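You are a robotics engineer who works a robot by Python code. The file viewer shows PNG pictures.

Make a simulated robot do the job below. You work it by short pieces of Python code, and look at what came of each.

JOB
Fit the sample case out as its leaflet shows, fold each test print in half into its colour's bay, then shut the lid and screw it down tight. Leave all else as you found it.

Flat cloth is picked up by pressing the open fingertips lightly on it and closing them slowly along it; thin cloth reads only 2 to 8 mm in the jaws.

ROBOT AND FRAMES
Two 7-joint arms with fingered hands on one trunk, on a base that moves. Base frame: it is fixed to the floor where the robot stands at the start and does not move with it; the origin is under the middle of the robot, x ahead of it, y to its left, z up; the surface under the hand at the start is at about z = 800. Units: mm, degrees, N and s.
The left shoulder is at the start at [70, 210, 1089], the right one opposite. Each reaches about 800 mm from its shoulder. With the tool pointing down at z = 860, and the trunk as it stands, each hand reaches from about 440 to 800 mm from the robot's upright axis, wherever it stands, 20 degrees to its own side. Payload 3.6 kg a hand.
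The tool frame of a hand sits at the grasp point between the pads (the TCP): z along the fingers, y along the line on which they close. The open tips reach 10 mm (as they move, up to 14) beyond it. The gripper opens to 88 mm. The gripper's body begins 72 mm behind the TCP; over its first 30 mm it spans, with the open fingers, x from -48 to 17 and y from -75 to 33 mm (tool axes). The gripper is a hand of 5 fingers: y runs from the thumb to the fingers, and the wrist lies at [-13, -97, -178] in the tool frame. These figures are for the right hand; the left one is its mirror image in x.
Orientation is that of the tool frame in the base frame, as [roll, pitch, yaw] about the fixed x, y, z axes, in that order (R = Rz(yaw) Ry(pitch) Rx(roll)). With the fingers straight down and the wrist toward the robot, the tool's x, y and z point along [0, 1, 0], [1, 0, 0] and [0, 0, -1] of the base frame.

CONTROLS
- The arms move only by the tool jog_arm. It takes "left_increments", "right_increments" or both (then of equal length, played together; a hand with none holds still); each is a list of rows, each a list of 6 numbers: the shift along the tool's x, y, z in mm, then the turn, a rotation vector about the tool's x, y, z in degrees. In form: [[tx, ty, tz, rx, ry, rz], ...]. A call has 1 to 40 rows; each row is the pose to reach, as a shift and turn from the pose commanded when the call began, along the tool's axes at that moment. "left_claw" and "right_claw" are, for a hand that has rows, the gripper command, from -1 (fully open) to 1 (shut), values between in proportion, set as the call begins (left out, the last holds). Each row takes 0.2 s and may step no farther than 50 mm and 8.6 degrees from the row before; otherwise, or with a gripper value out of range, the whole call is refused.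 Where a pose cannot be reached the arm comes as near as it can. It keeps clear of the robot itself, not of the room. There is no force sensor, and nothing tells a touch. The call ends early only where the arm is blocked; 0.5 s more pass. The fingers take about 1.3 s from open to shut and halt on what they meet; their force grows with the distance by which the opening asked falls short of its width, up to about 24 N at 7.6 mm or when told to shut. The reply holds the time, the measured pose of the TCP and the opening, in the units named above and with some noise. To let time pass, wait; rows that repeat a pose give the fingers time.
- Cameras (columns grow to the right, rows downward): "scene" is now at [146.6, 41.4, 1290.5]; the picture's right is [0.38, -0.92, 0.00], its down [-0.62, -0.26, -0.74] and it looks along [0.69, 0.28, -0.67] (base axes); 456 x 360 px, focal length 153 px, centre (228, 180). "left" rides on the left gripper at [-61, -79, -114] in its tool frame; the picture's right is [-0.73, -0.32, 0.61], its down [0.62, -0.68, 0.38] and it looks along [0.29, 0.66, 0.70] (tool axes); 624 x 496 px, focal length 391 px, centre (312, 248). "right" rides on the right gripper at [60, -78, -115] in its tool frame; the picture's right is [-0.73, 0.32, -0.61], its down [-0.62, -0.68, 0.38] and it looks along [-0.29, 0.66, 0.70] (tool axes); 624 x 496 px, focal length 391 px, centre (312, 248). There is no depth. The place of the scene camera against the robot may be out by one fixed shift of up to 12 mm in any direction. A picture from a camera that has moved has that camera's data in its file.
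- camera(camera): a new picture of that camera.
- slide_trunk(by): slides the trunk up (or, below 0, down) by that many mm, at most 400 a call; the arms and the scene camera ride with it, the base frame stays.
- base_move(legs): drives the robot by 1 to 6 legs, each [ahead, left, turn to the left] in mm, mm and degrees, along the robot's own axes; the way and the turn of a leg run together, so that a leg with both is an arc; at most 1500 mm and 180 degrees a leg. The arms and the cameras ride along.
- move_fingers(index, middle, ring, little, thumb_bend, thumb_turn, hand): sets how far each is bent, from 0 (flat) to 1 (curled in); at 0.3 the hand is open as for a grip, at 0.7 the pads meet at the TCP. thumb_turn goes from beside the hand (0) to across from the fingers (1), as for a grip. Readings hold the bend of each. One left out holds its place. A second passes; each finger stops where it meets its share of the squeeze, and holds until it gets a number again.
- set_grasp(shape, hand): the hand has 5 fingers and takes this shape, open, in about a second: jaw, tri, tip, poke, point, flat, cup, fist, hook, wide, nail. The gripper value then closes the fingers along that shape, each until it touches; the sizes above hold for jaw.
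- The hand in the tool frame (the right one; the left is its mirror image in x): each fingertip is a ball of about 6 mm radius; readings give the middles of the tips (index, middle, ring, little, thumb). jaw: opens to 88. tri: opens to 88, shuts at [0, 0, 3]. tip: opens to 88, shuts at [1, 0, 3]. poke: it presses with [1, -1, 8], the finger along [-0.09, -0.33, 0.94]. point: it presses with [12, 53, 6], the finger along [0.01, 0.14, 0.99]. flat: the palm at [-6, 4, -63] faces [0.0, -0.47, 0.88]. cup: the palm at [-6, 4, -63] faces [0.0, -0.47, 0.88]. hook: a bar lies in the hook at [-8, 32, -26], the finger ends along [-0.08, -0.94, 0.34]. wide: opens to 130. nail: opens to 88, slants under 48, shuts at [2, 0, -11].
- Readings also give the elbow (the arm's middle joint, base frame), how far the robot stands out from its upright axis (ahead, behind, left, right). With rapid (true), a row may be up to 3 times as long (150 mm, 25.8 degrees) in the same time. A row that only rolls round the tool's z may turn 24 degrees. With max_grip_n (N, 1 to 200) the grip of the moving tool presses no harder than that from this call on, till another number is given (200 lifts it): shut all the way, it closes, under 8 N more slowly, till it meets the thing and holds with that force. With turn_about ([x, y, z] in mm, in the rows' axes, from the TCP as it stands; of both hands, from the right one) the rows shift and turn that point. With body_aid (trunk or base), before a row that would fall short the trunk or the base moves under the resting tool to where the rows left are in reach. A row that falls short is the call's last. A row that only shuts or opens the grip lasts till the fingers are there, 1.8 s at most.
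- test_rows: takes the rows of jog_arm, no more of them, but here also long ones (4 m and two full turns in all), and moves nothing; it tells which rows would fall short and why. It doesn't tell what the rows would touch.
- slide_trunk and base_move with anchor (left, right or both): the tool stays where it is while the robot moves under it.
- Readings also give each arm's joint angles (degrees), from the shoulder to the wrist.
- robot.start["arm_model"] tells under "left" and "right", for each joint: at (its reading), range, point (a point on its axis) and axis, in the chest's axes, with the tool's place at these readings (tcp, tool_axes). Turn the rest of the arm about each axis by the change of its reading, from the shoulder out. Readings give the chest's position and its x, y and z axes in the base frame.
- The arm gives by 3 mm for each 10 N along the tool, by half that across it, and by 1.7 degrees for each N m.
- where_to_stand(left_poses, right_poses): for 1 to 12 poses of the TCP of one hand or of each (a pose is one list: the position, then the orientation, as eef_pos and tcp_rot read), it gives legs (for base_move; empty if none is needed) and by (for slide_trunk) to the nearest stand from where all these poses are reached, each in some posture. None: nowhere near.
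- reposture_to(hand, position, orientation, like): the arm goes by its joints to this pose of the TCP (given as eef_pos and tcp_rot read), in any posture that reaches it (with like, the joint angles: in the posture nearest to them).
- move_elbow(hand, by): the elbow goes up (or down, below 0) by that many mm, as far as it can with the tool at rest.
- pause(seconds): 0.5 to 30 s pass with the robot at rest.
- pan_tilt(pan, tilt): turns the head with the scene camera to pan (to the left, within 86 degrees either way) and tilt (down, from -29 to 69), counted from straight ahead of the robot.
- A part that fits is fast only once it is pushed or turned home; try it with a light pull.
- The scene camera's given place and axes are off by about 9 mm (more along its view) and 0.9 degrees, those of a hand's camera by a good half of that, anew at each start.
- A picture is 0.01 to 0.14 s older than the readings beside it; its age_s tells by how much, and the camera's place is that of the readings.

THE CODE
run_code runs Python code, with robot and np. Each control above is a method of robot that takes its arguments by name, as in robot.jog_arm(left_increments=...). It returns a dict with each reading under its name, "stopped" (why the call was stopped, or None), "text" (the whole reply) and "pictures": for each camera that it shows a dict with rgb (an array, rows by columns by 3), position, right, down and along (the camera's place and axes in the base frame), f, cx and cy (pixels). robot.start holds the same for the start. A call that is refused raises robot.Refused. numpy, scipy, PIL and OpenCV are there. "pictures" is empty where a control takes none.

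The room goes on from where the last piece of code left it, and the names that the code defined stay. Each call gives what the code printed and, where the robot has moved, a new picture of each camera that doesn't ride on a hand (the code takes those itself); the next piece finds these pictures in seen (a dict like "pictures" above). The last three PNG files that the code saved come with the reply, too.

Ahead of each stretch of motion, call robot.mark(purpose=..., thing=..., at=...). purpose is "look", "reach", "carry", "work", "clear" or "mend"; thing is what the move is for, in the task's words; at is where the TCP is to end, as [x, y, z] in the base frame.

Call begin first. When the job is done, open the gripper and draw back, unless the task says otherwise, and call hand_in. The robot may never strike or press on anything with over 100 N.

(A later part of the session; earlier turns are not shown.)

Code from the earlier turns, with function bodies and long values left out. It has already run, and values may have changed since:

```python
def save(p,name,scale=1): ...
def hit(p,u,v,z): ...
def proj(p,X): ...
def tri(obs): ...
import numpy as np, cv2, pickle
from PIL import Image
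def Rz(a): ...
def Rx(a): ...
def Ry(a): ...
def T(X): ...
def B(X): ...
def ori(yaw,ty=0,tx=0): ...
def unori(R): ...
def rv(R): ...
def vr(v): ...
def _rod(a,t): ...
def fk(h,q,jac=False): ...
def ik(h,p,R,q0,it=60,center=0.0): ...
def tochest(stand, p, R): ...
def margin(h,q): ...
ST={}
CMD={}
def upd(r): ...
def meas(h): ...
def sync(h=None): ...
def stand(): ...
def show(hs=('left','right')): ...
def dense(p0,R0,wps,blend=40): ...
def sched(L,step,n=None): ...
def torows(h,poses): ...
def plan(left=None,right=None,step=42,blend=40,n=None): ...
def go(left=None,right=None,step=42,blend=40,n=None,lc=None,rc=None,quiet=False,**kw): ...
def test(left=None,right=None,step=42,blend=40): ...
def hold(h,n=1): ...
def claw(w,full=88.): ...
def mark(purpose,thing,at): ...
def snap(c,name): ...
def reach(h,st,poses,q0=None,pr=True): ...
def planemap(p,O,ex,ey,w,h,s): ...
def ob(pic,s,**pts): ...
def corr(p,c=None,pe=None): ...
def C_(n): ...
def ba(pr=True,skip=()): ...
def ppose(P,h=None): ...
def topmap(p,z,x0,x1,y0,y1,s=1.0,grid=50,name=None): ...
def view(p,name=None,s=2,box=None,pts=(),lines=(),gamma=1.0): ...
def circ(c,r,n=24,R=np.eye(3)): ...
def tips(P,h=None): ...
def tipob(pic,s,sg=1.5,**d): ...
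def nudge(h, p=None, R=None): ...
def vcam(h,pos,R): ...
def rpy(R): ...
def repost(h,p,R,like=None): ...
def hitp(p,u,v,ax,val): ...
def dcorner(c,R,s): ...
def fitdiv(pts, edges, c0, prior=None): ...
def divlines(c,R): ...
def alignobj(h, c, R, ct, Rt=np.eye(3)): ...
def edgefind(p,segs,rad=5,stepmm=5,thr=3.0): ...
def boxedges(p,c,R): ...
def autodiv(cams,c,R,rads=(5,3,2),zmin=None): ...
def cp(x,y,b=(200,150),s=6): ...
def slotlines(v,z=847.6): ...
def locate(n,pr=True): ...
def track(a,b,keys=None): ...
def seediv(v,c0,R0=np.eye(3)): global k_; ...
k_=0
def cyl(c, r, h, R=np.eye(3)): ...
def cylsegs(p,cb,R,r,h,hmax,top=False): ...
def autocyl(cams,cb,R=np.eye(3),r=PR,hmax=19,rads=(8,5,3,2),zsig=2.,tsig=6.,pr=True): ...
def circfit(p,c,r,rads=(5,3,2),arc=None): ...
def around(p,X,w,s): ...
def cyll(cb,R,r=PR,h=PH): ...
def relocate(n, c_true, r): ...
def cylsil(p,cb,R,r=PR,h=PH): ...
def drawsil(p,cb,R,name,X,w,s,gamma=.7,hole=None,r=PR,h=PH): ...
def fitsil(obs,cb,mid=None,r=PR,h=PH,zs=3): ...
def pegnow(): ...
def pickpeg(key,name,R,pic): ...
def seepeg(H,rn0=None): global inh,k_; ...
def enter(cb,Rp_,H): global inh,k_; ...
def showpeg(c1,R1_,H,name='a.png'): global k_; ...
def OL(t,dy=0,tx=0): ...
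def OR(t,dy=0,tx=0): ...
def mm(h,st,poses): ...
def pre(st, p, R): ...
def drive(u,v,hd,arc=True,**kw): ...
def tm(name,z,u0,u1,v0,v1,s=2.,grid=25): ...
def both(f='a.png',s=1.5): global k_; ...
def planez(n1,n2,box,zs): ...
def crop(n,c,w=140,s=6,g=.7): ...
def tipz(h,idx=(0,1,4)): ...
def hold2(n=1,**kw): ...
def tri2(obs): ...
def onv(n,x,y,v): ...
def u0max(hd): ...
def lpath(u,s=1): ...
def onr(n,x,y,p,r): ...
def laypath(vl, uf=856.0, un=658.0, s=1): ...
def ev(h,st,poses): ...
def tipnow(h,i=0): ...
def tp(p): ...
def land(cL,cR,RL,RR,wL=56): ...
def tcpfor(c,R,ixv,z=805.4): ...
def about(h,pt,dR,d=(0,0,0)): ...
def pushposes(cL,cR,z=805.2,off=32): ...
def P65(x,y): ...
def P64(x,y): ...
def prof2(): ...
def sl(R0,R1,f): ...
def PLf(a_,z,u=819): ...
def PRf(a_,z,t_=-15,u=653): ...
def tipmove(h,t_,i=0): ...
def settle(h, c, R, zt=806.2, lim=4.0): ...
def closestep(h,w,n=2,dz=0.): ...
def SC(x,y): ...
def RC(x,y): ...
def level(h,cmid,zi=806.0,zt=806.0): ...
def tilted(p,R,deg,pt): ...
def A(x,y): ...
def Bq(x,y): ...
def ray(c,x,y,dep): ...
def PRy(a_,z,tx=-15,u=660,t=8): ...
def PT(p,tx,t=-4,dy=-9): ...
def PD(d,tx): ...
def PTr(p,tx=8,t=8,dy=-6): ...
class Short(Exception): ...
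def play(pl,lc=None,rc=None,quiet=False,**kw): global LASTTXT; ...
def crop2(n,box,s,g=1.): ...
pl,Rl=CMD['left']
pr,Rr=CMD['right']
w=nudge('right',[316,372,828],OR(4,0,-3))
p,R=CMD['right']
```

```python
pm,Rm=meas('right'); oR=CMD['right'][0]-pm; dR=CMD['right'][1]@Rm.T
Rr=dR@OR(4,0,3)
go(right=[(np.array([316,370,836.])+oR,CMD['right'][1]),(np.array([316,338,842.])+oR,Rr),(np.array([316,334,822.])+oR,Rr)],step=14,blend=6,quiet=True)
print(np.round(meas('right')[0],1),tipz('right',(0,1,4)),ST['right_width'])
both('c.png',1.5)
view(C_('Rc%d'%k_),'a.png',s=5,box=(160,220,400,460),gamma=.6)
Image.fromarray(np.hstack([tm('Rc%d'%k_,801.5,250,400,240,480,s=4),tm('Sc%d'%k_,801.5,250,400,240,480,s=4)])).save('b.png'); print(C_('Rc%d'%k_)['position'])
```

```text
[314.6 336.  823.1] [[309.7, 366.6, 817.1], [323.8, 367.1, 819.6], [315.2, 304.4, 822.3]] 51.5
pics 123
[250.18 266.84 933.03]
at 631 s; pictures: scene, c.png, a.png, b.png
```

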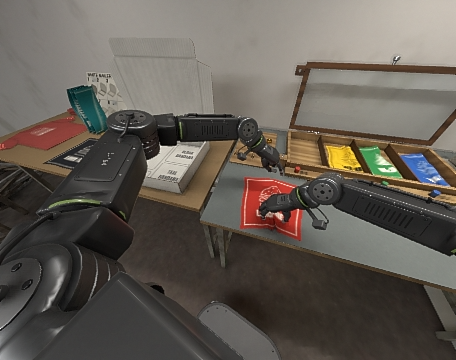

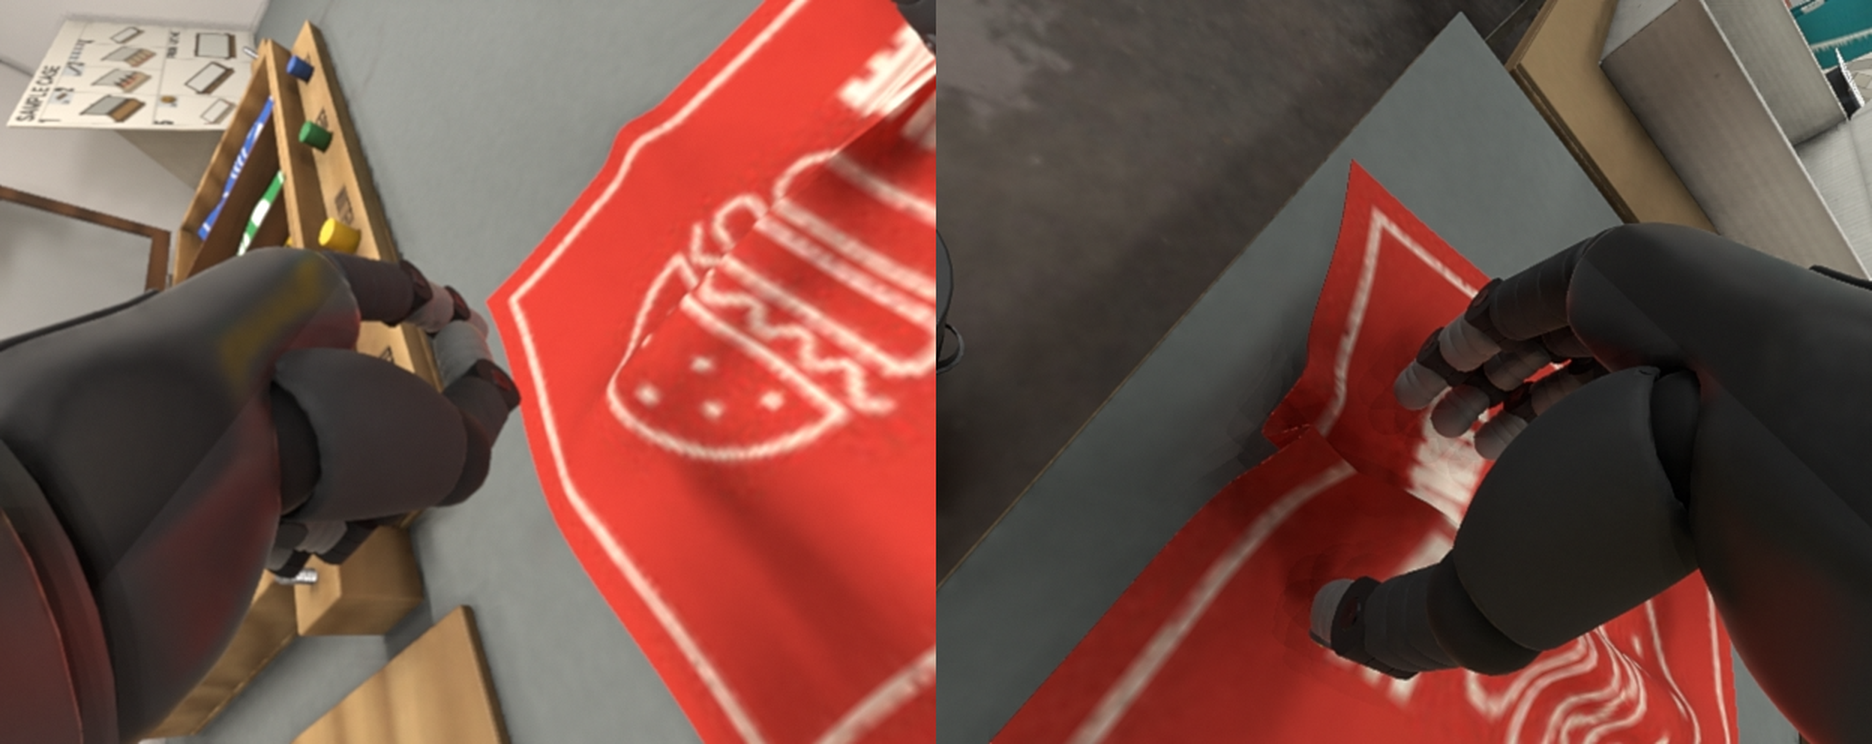

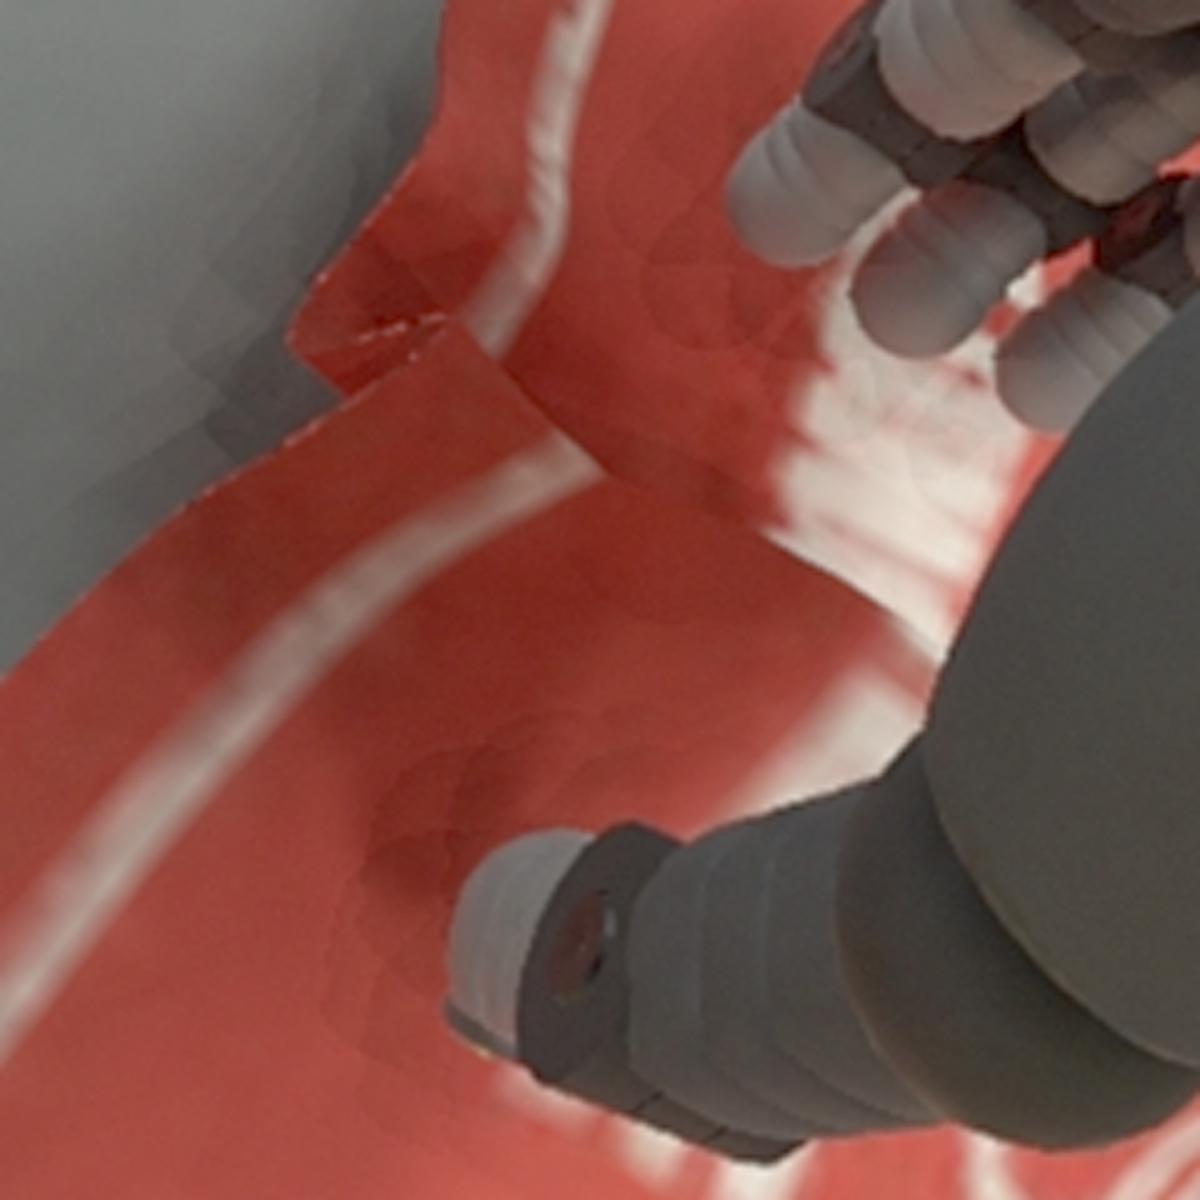

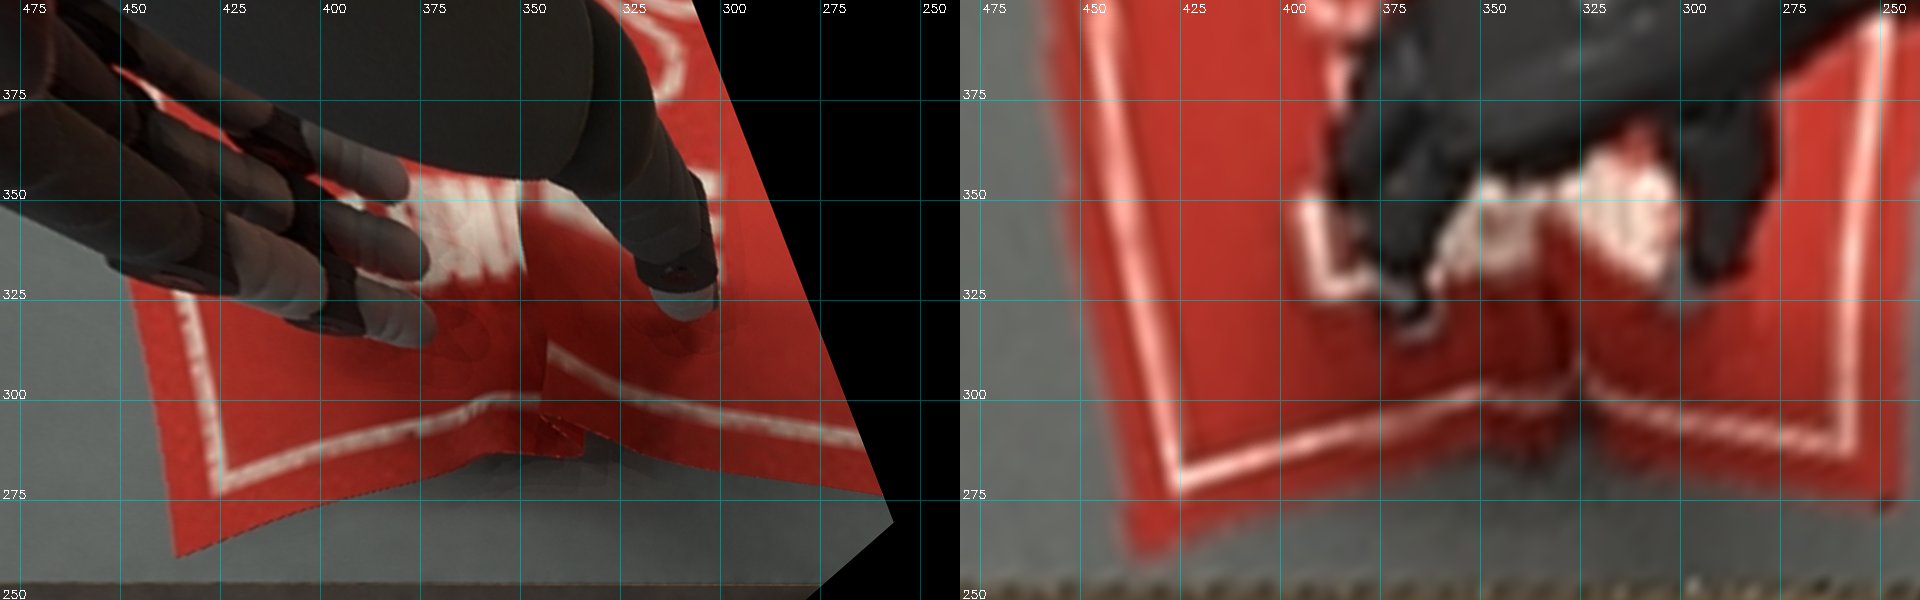

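```python
w=tipmove('right',[310,366,805.8]); w=tilted(w[0],w[1],1.5,np.array(ST['right_fingertips'][0]))
play({'right':[(w[0]+[0,0,4],w[1]),w]},quiet=True); print(np.round(meas('right')[0],1),tipz('right',(0,1,4)))
p,R=CMD['right']
play({'right':[(p+[0,-1,0],R),(p+[0,-2,0],R)]},rc=claw(30),quiet=True); print(np.round(meas('right')[0],1),tipz('right',(0,1,4)),ST['right_width'])
both('c.png',1.5)
view(C_('Rc%d'%k_),'a.png',s=5,box=(160,220,400,460),gamma=.6)
Image.fromarray(np.hstack([tm('Rc%d'%k_,801.5,250,400,240,480,s=4),tm('Sc%d'%k_,801.5,250,400,240,480,s=4)])).save('b.png')
```

```text
[315.1 336.1 814.8] [[310.2, 366.5, 808.0], [324.3, 367.0, 810.5], [315.7, 304.4, 814.8]]
[315.4 333.7 813.3] [[311.4, 354.9, 808.2], [324.3, 354.6, 809.2], [315.5, 313.5, 813.3]] 30.2
pics 124
at 633 s; pictures: scene, c.png, a.png, b.png
```

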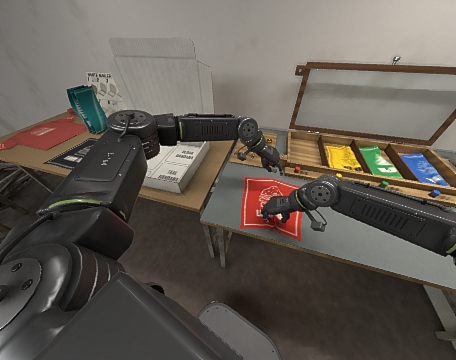

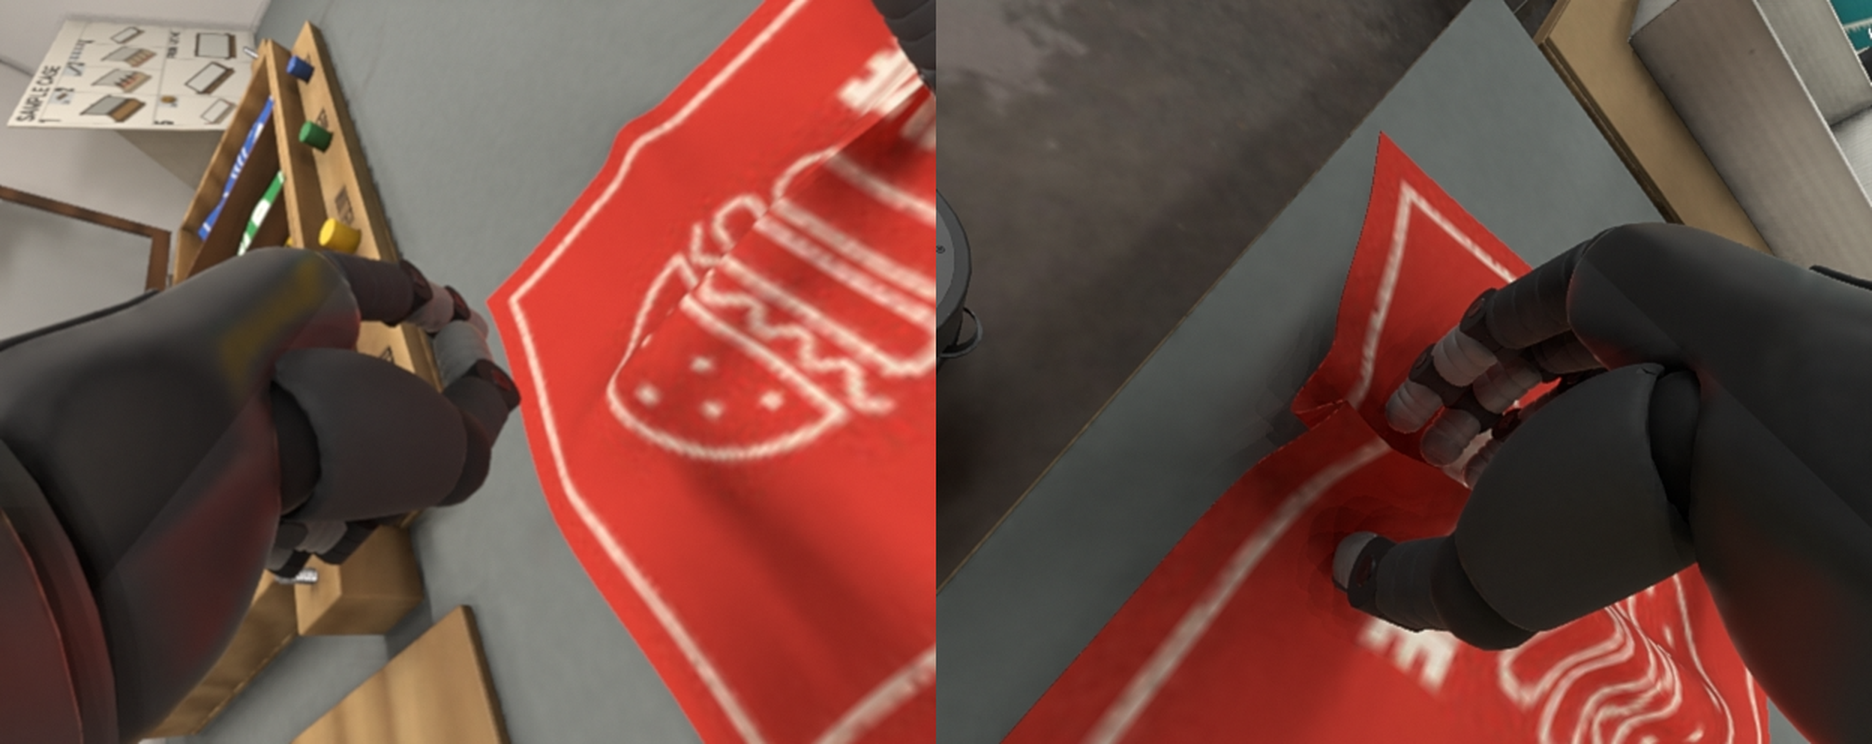

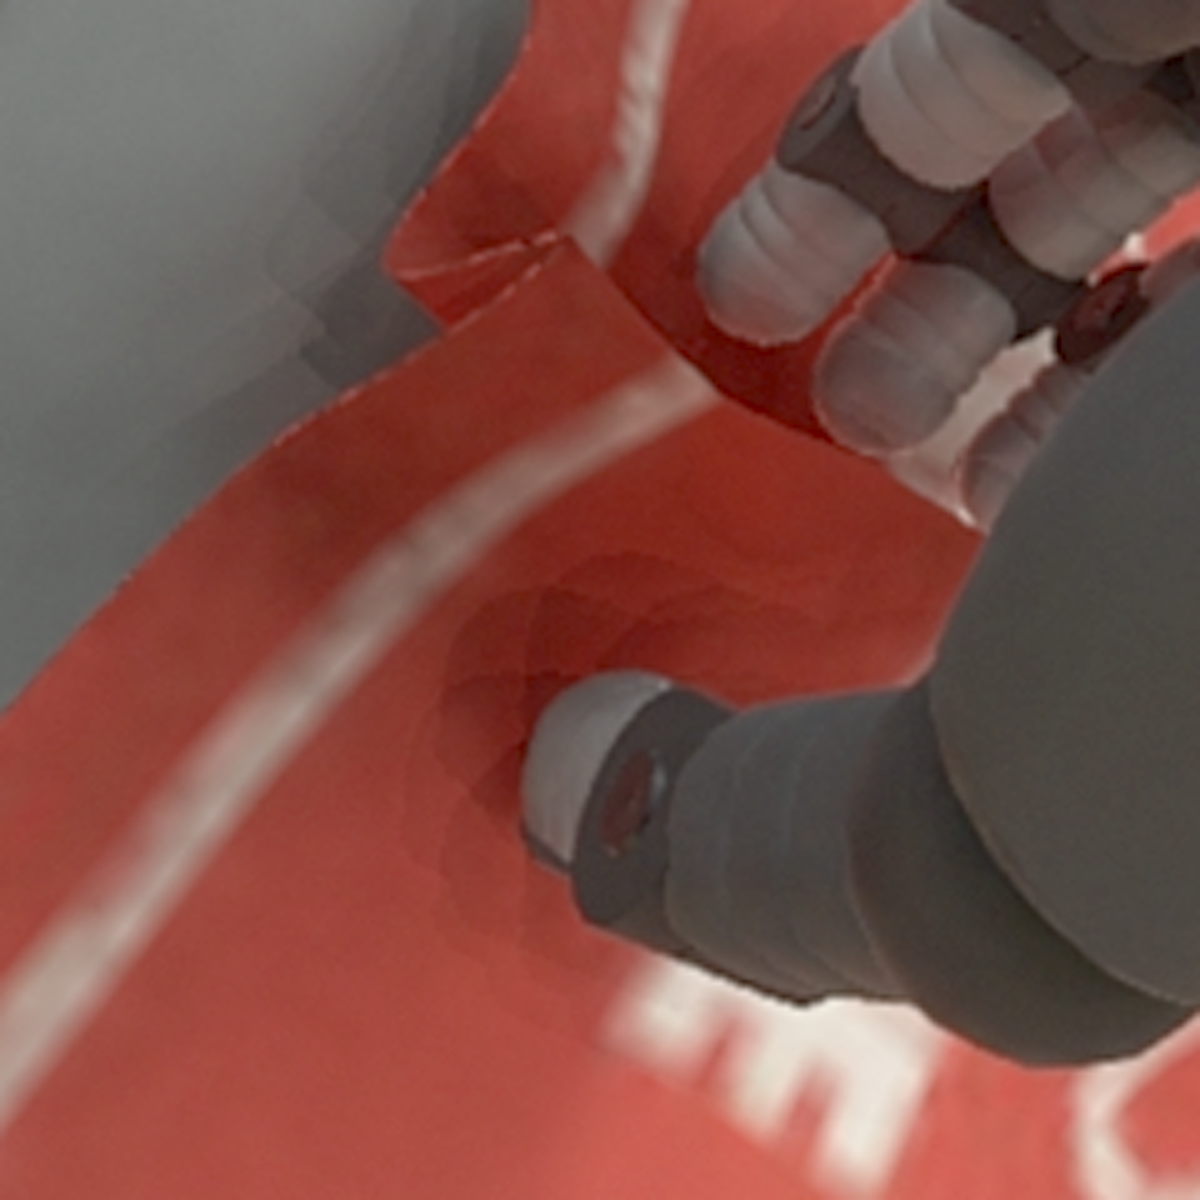

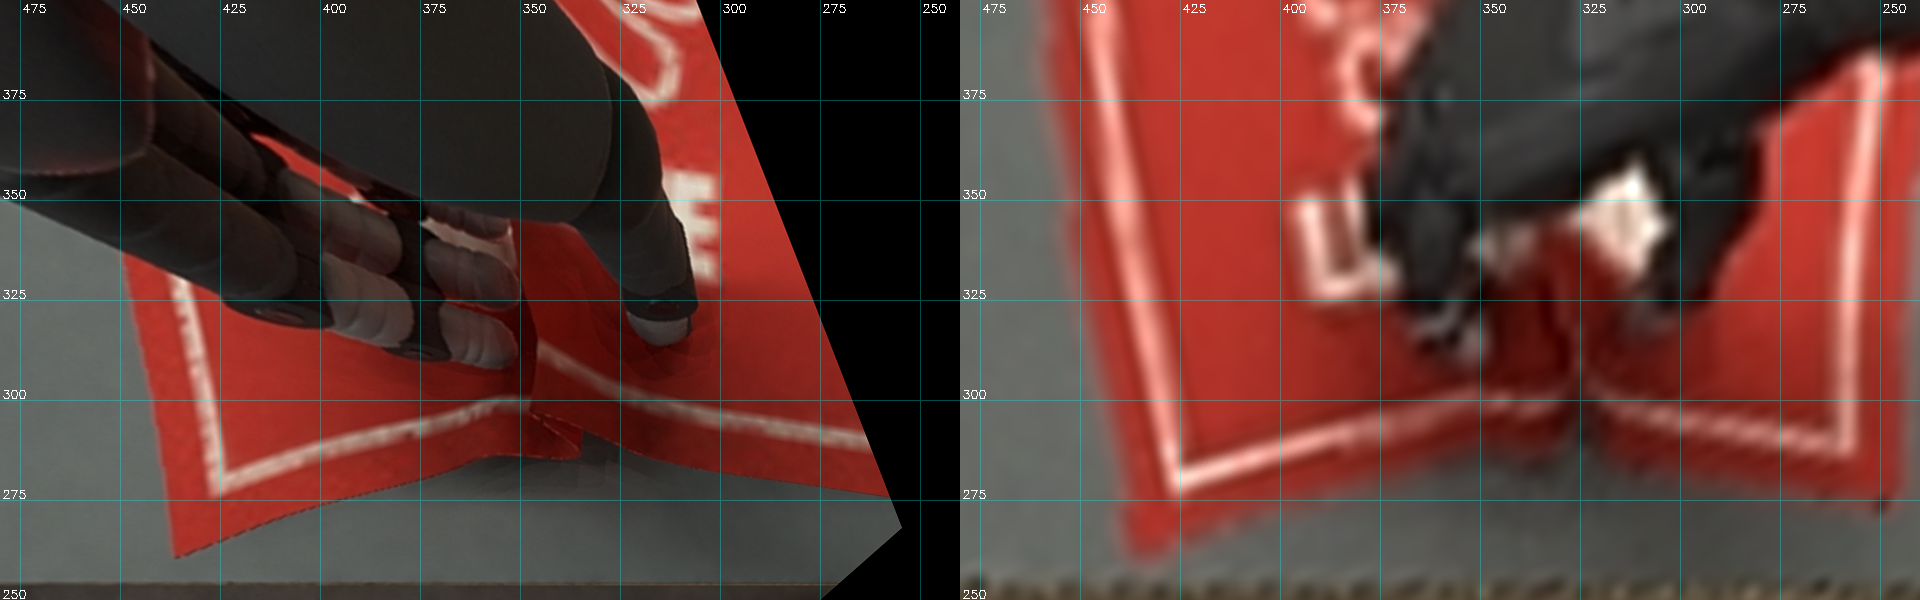

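```python
p,R=CMD['right']; w=tilted(p+[0,0,-3.6],R,3.5,np.array(ST['right_fingertips'][0]))
play({'right':[w]},quiet=True); print(np.round(meas('right')[0],1),tipz('right',(0,1,4)))
p,R=CMD['right']
play({'right':[(p+[0,-3,0],R),(p+[0,-6,0],R),(p+[0,-9,0],R)]},quiet=True); print(np.round(meas('right')[0],1),tipz('right',(0,1,4)),ST['right_width'])
both('c.png',1.5)
view(C_('Rc%d'%k_),'a.png',s=5,box=(160,220,400,460),gamma=.6)
Image.fromarray(np.hstack([tm('Rc%d'%k_,801.5,250,400,240,480,s=4),tm('Sc%d'%k_,801.5,250,400,240,480,s=4)])).save('b.png')
```

```text
[315.6 334.5 813.8] [[310.3, 354.7, 807.5], [324.6, 355.1, 808.6], [315.1, 313.3, 813.4]]
[316.3 326.6 814.6] [[311.8, 353.5, 807.6], [325.4, 347.3, 809.6], [315.8, 305.4, 814.1]] 31.1
pics 125
at 635 s; pictures: scene, c.png, a.png, b.png
```

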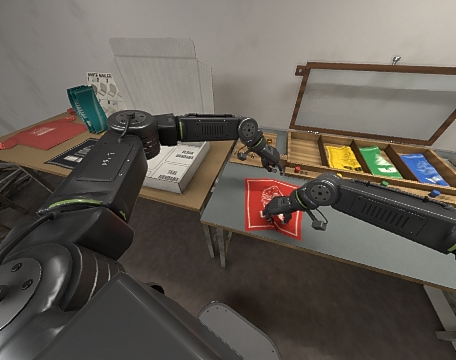

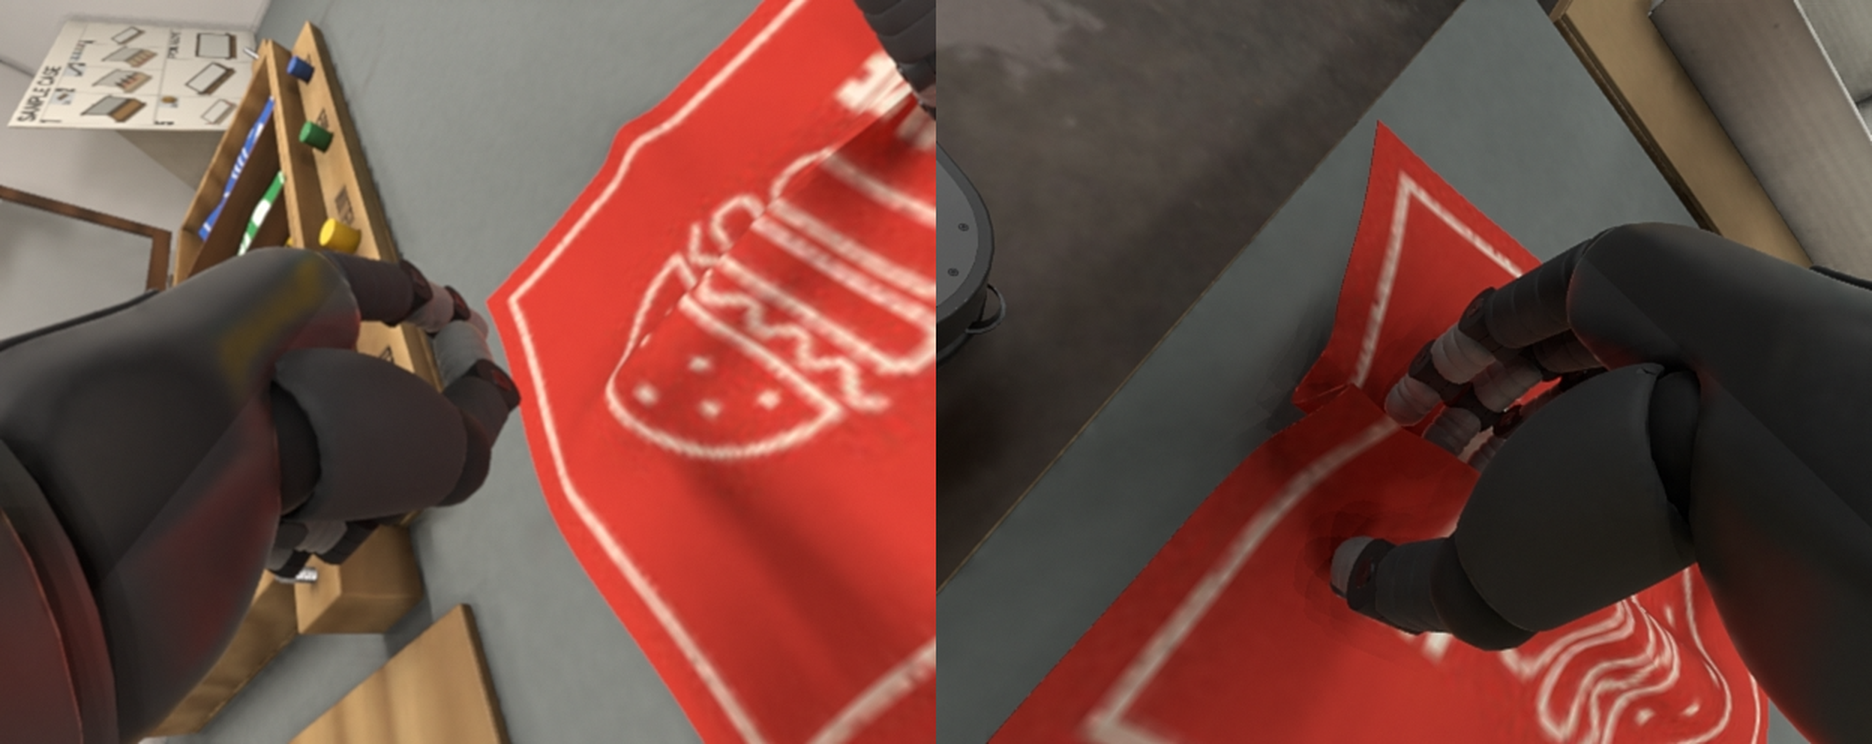

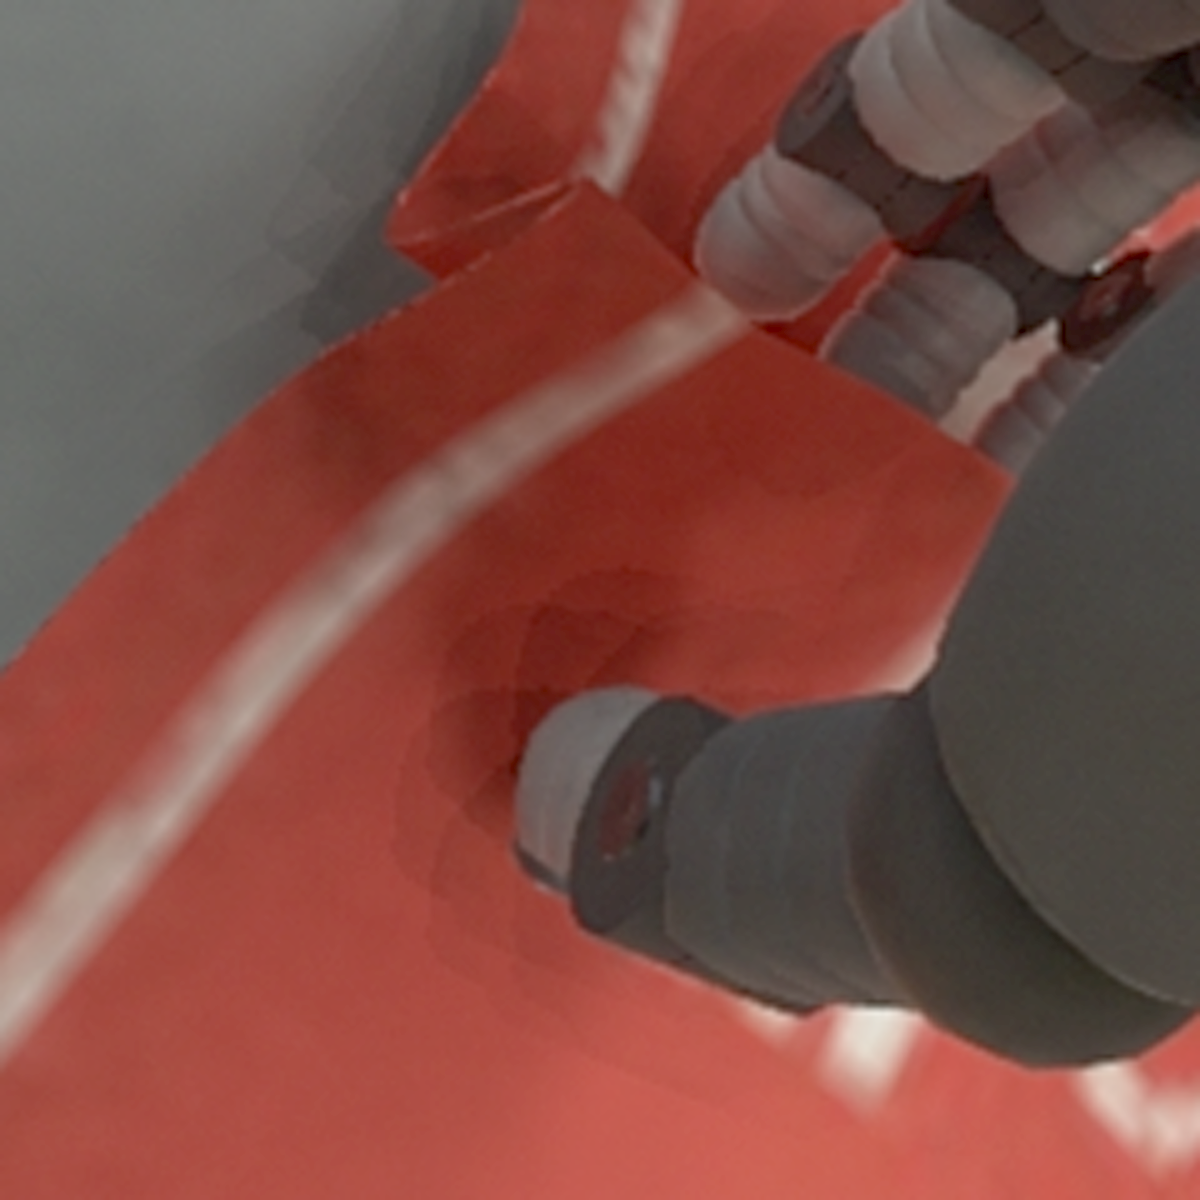

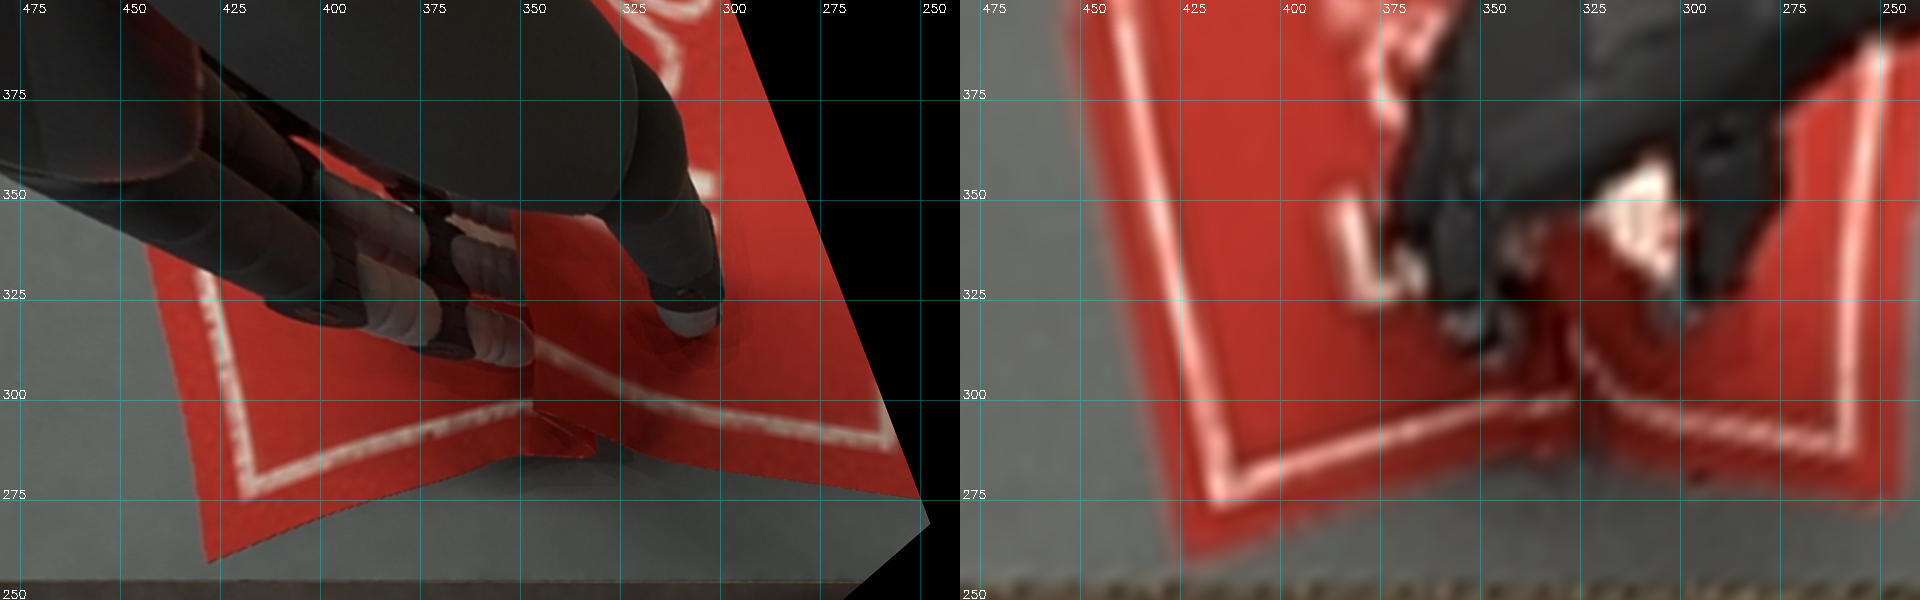

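```python
p,R=CMD['right']; w=tilted(p+[0,0,1.0],R,4,np.array(ST['right_fingertips'][0]))
play({'right':[w]},quiet=True); print(np.round(meas('right')[0],1),tipz('right',(0,1,4)))
p,R=CMD['right']
play({'right':[(p+[0,2,0.5],R),(p+[0,4,1],R),(p+[0,5,1.5],R),(p+[0,5,1.5],R)]},rc=1,quiet=True); print(np.round(meas('right')[0],1),tipz('right',(0,1,4)),ST['right_width'])
both('c.png',1.5)
view(C_('Rc%d'%k_),'a.png',s=5,box=(160,220,400,460),gamma=.6)
```

```text
[315.1 323.5 814.9] [[310.8, 341.0, 807.6], [325.5, 342.3, 808.7], [314.4, 302.4, 816.3]]
[316.2 327.8 815.1] [[312.3, 332.4, 809.5], [326.1, 327.9, 811.6], [316.0, 320.0, 812.9]] 0.0
pics 126
at 639 s; pictures: scene, c.png, a.png
```

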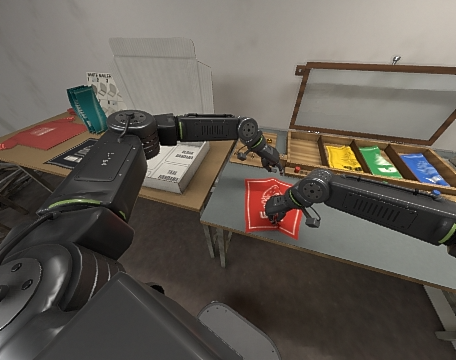

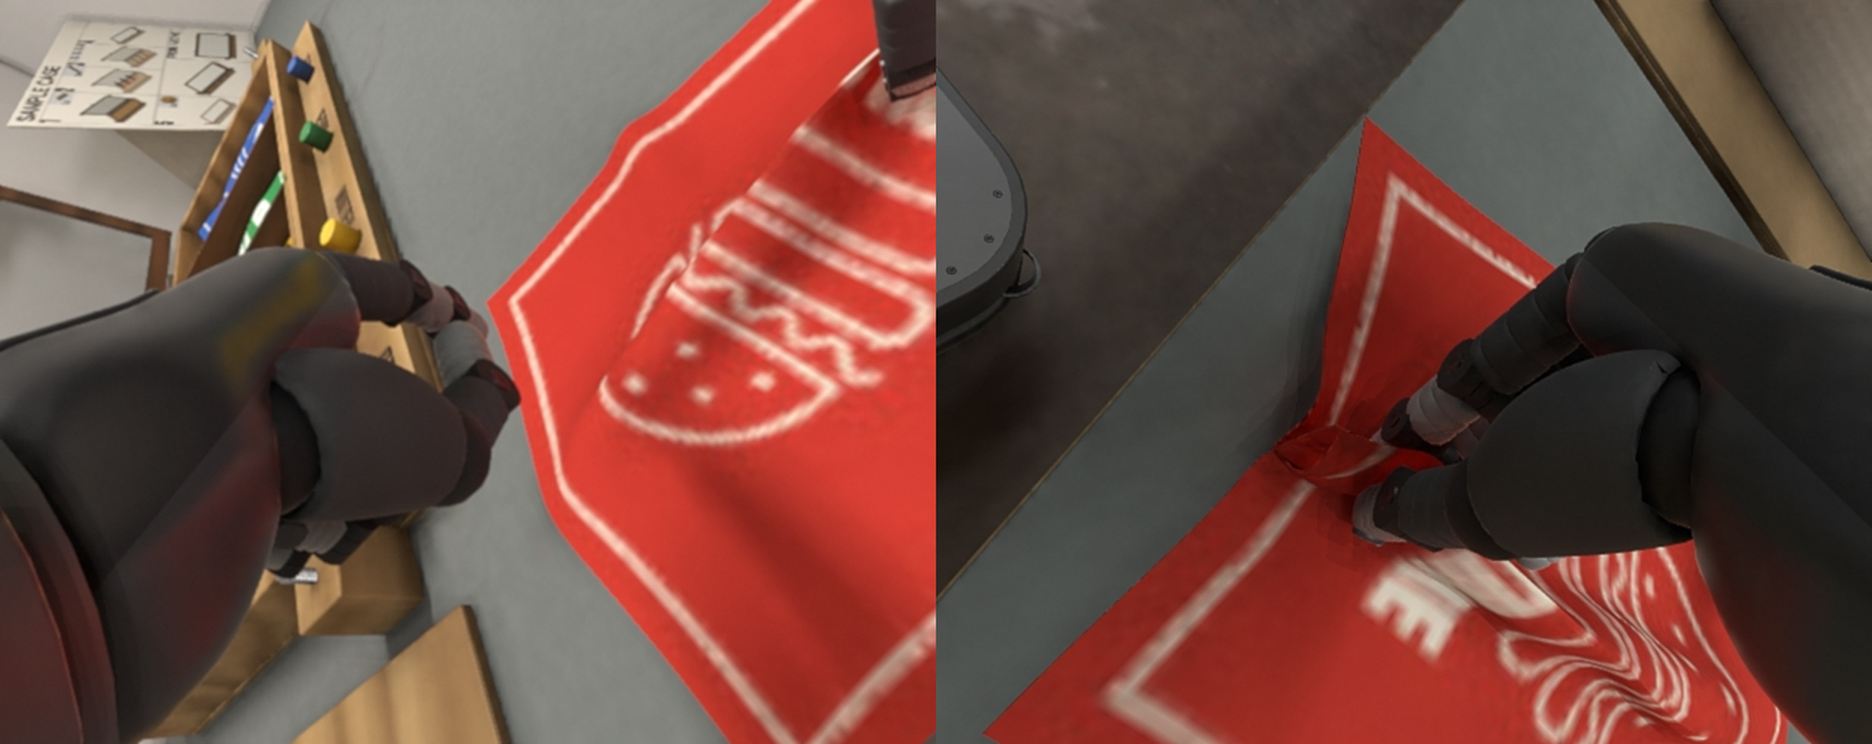

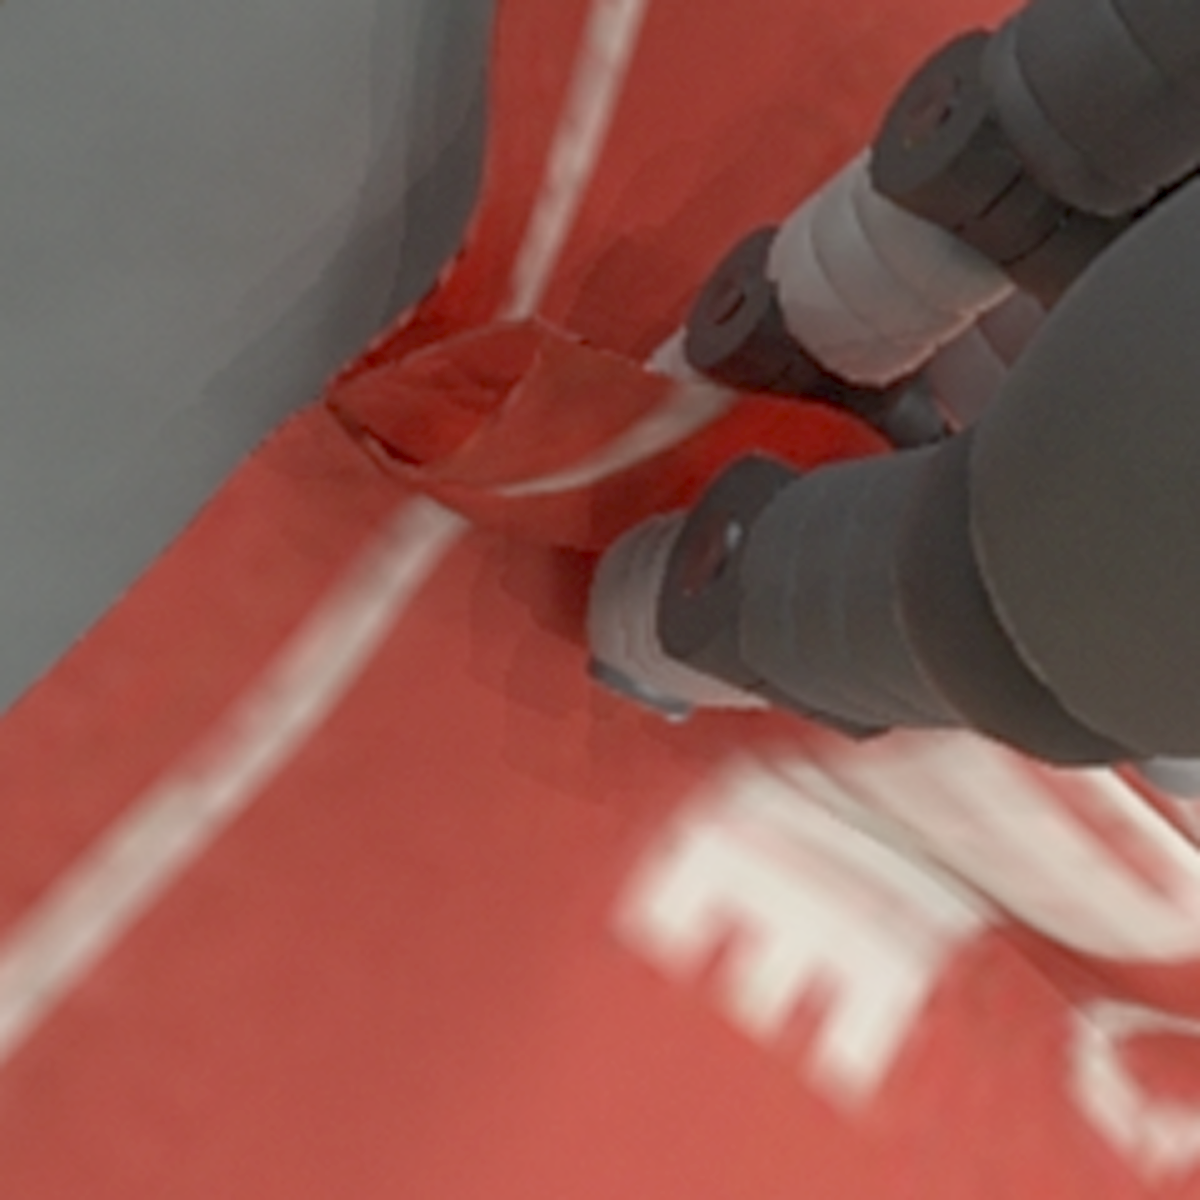

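```python
Image.fromarray(np.hstack([tm('Rc126',801.5,250,400,220,480,s=3.5),tm('Sc126',801.5,250,400,220,480,s=3.5)])).save('b.png')
pm,Rm=meas('right'); oR=CMD['right'][0]-pm+[0,0,2]
mark('carry','red print near end',[316,345,872])
go(right=[(np.array([316,334,835.])+oR,OR(4,0,6)),(np.array([316,345,872.])+oR,OR(4,0,-2))],step=10,quiet=True)
upd(robot.set_grasp(shape='jaw',hand='left'))
show()
both('c.png',1.5)
Image.fromarray(np.hstack([tm('Lc%d'%k_,801.5,240,560,220,500,s=2.2),tm('Sc%d'%k_,801.5,240,560,220,500,s=2.2),tm('Rc%d'%k_,801.5,240,560,220,500,s=2.2)])).save('a.png')
```

```text
left [485.3 386.7 881.9] [-87.1  11.6  -1.1] w 79.6 dcmd [0.3 1.7 1.9] [-0.1  0.4 -0.1] q [94, 43, -102, 85, 110, -44, -44] elb [ 263.  704. 1100.]
right [313.9 347.1 873.9] [89.7 -3.8 -1.8] w 0.0 dcmd [-2.9  2.1  2. ] [-0.2  0.2 -0.3] q [88, 23, -95, 97, 107, -50, -38] elb [ 144.    8. 1076.]
t 642.2 stand [-131.5  389.1  -13.7 1090.1] stopped None
pics 127
at 643 s; pictures: scene, b.png, c.png, a.png
```

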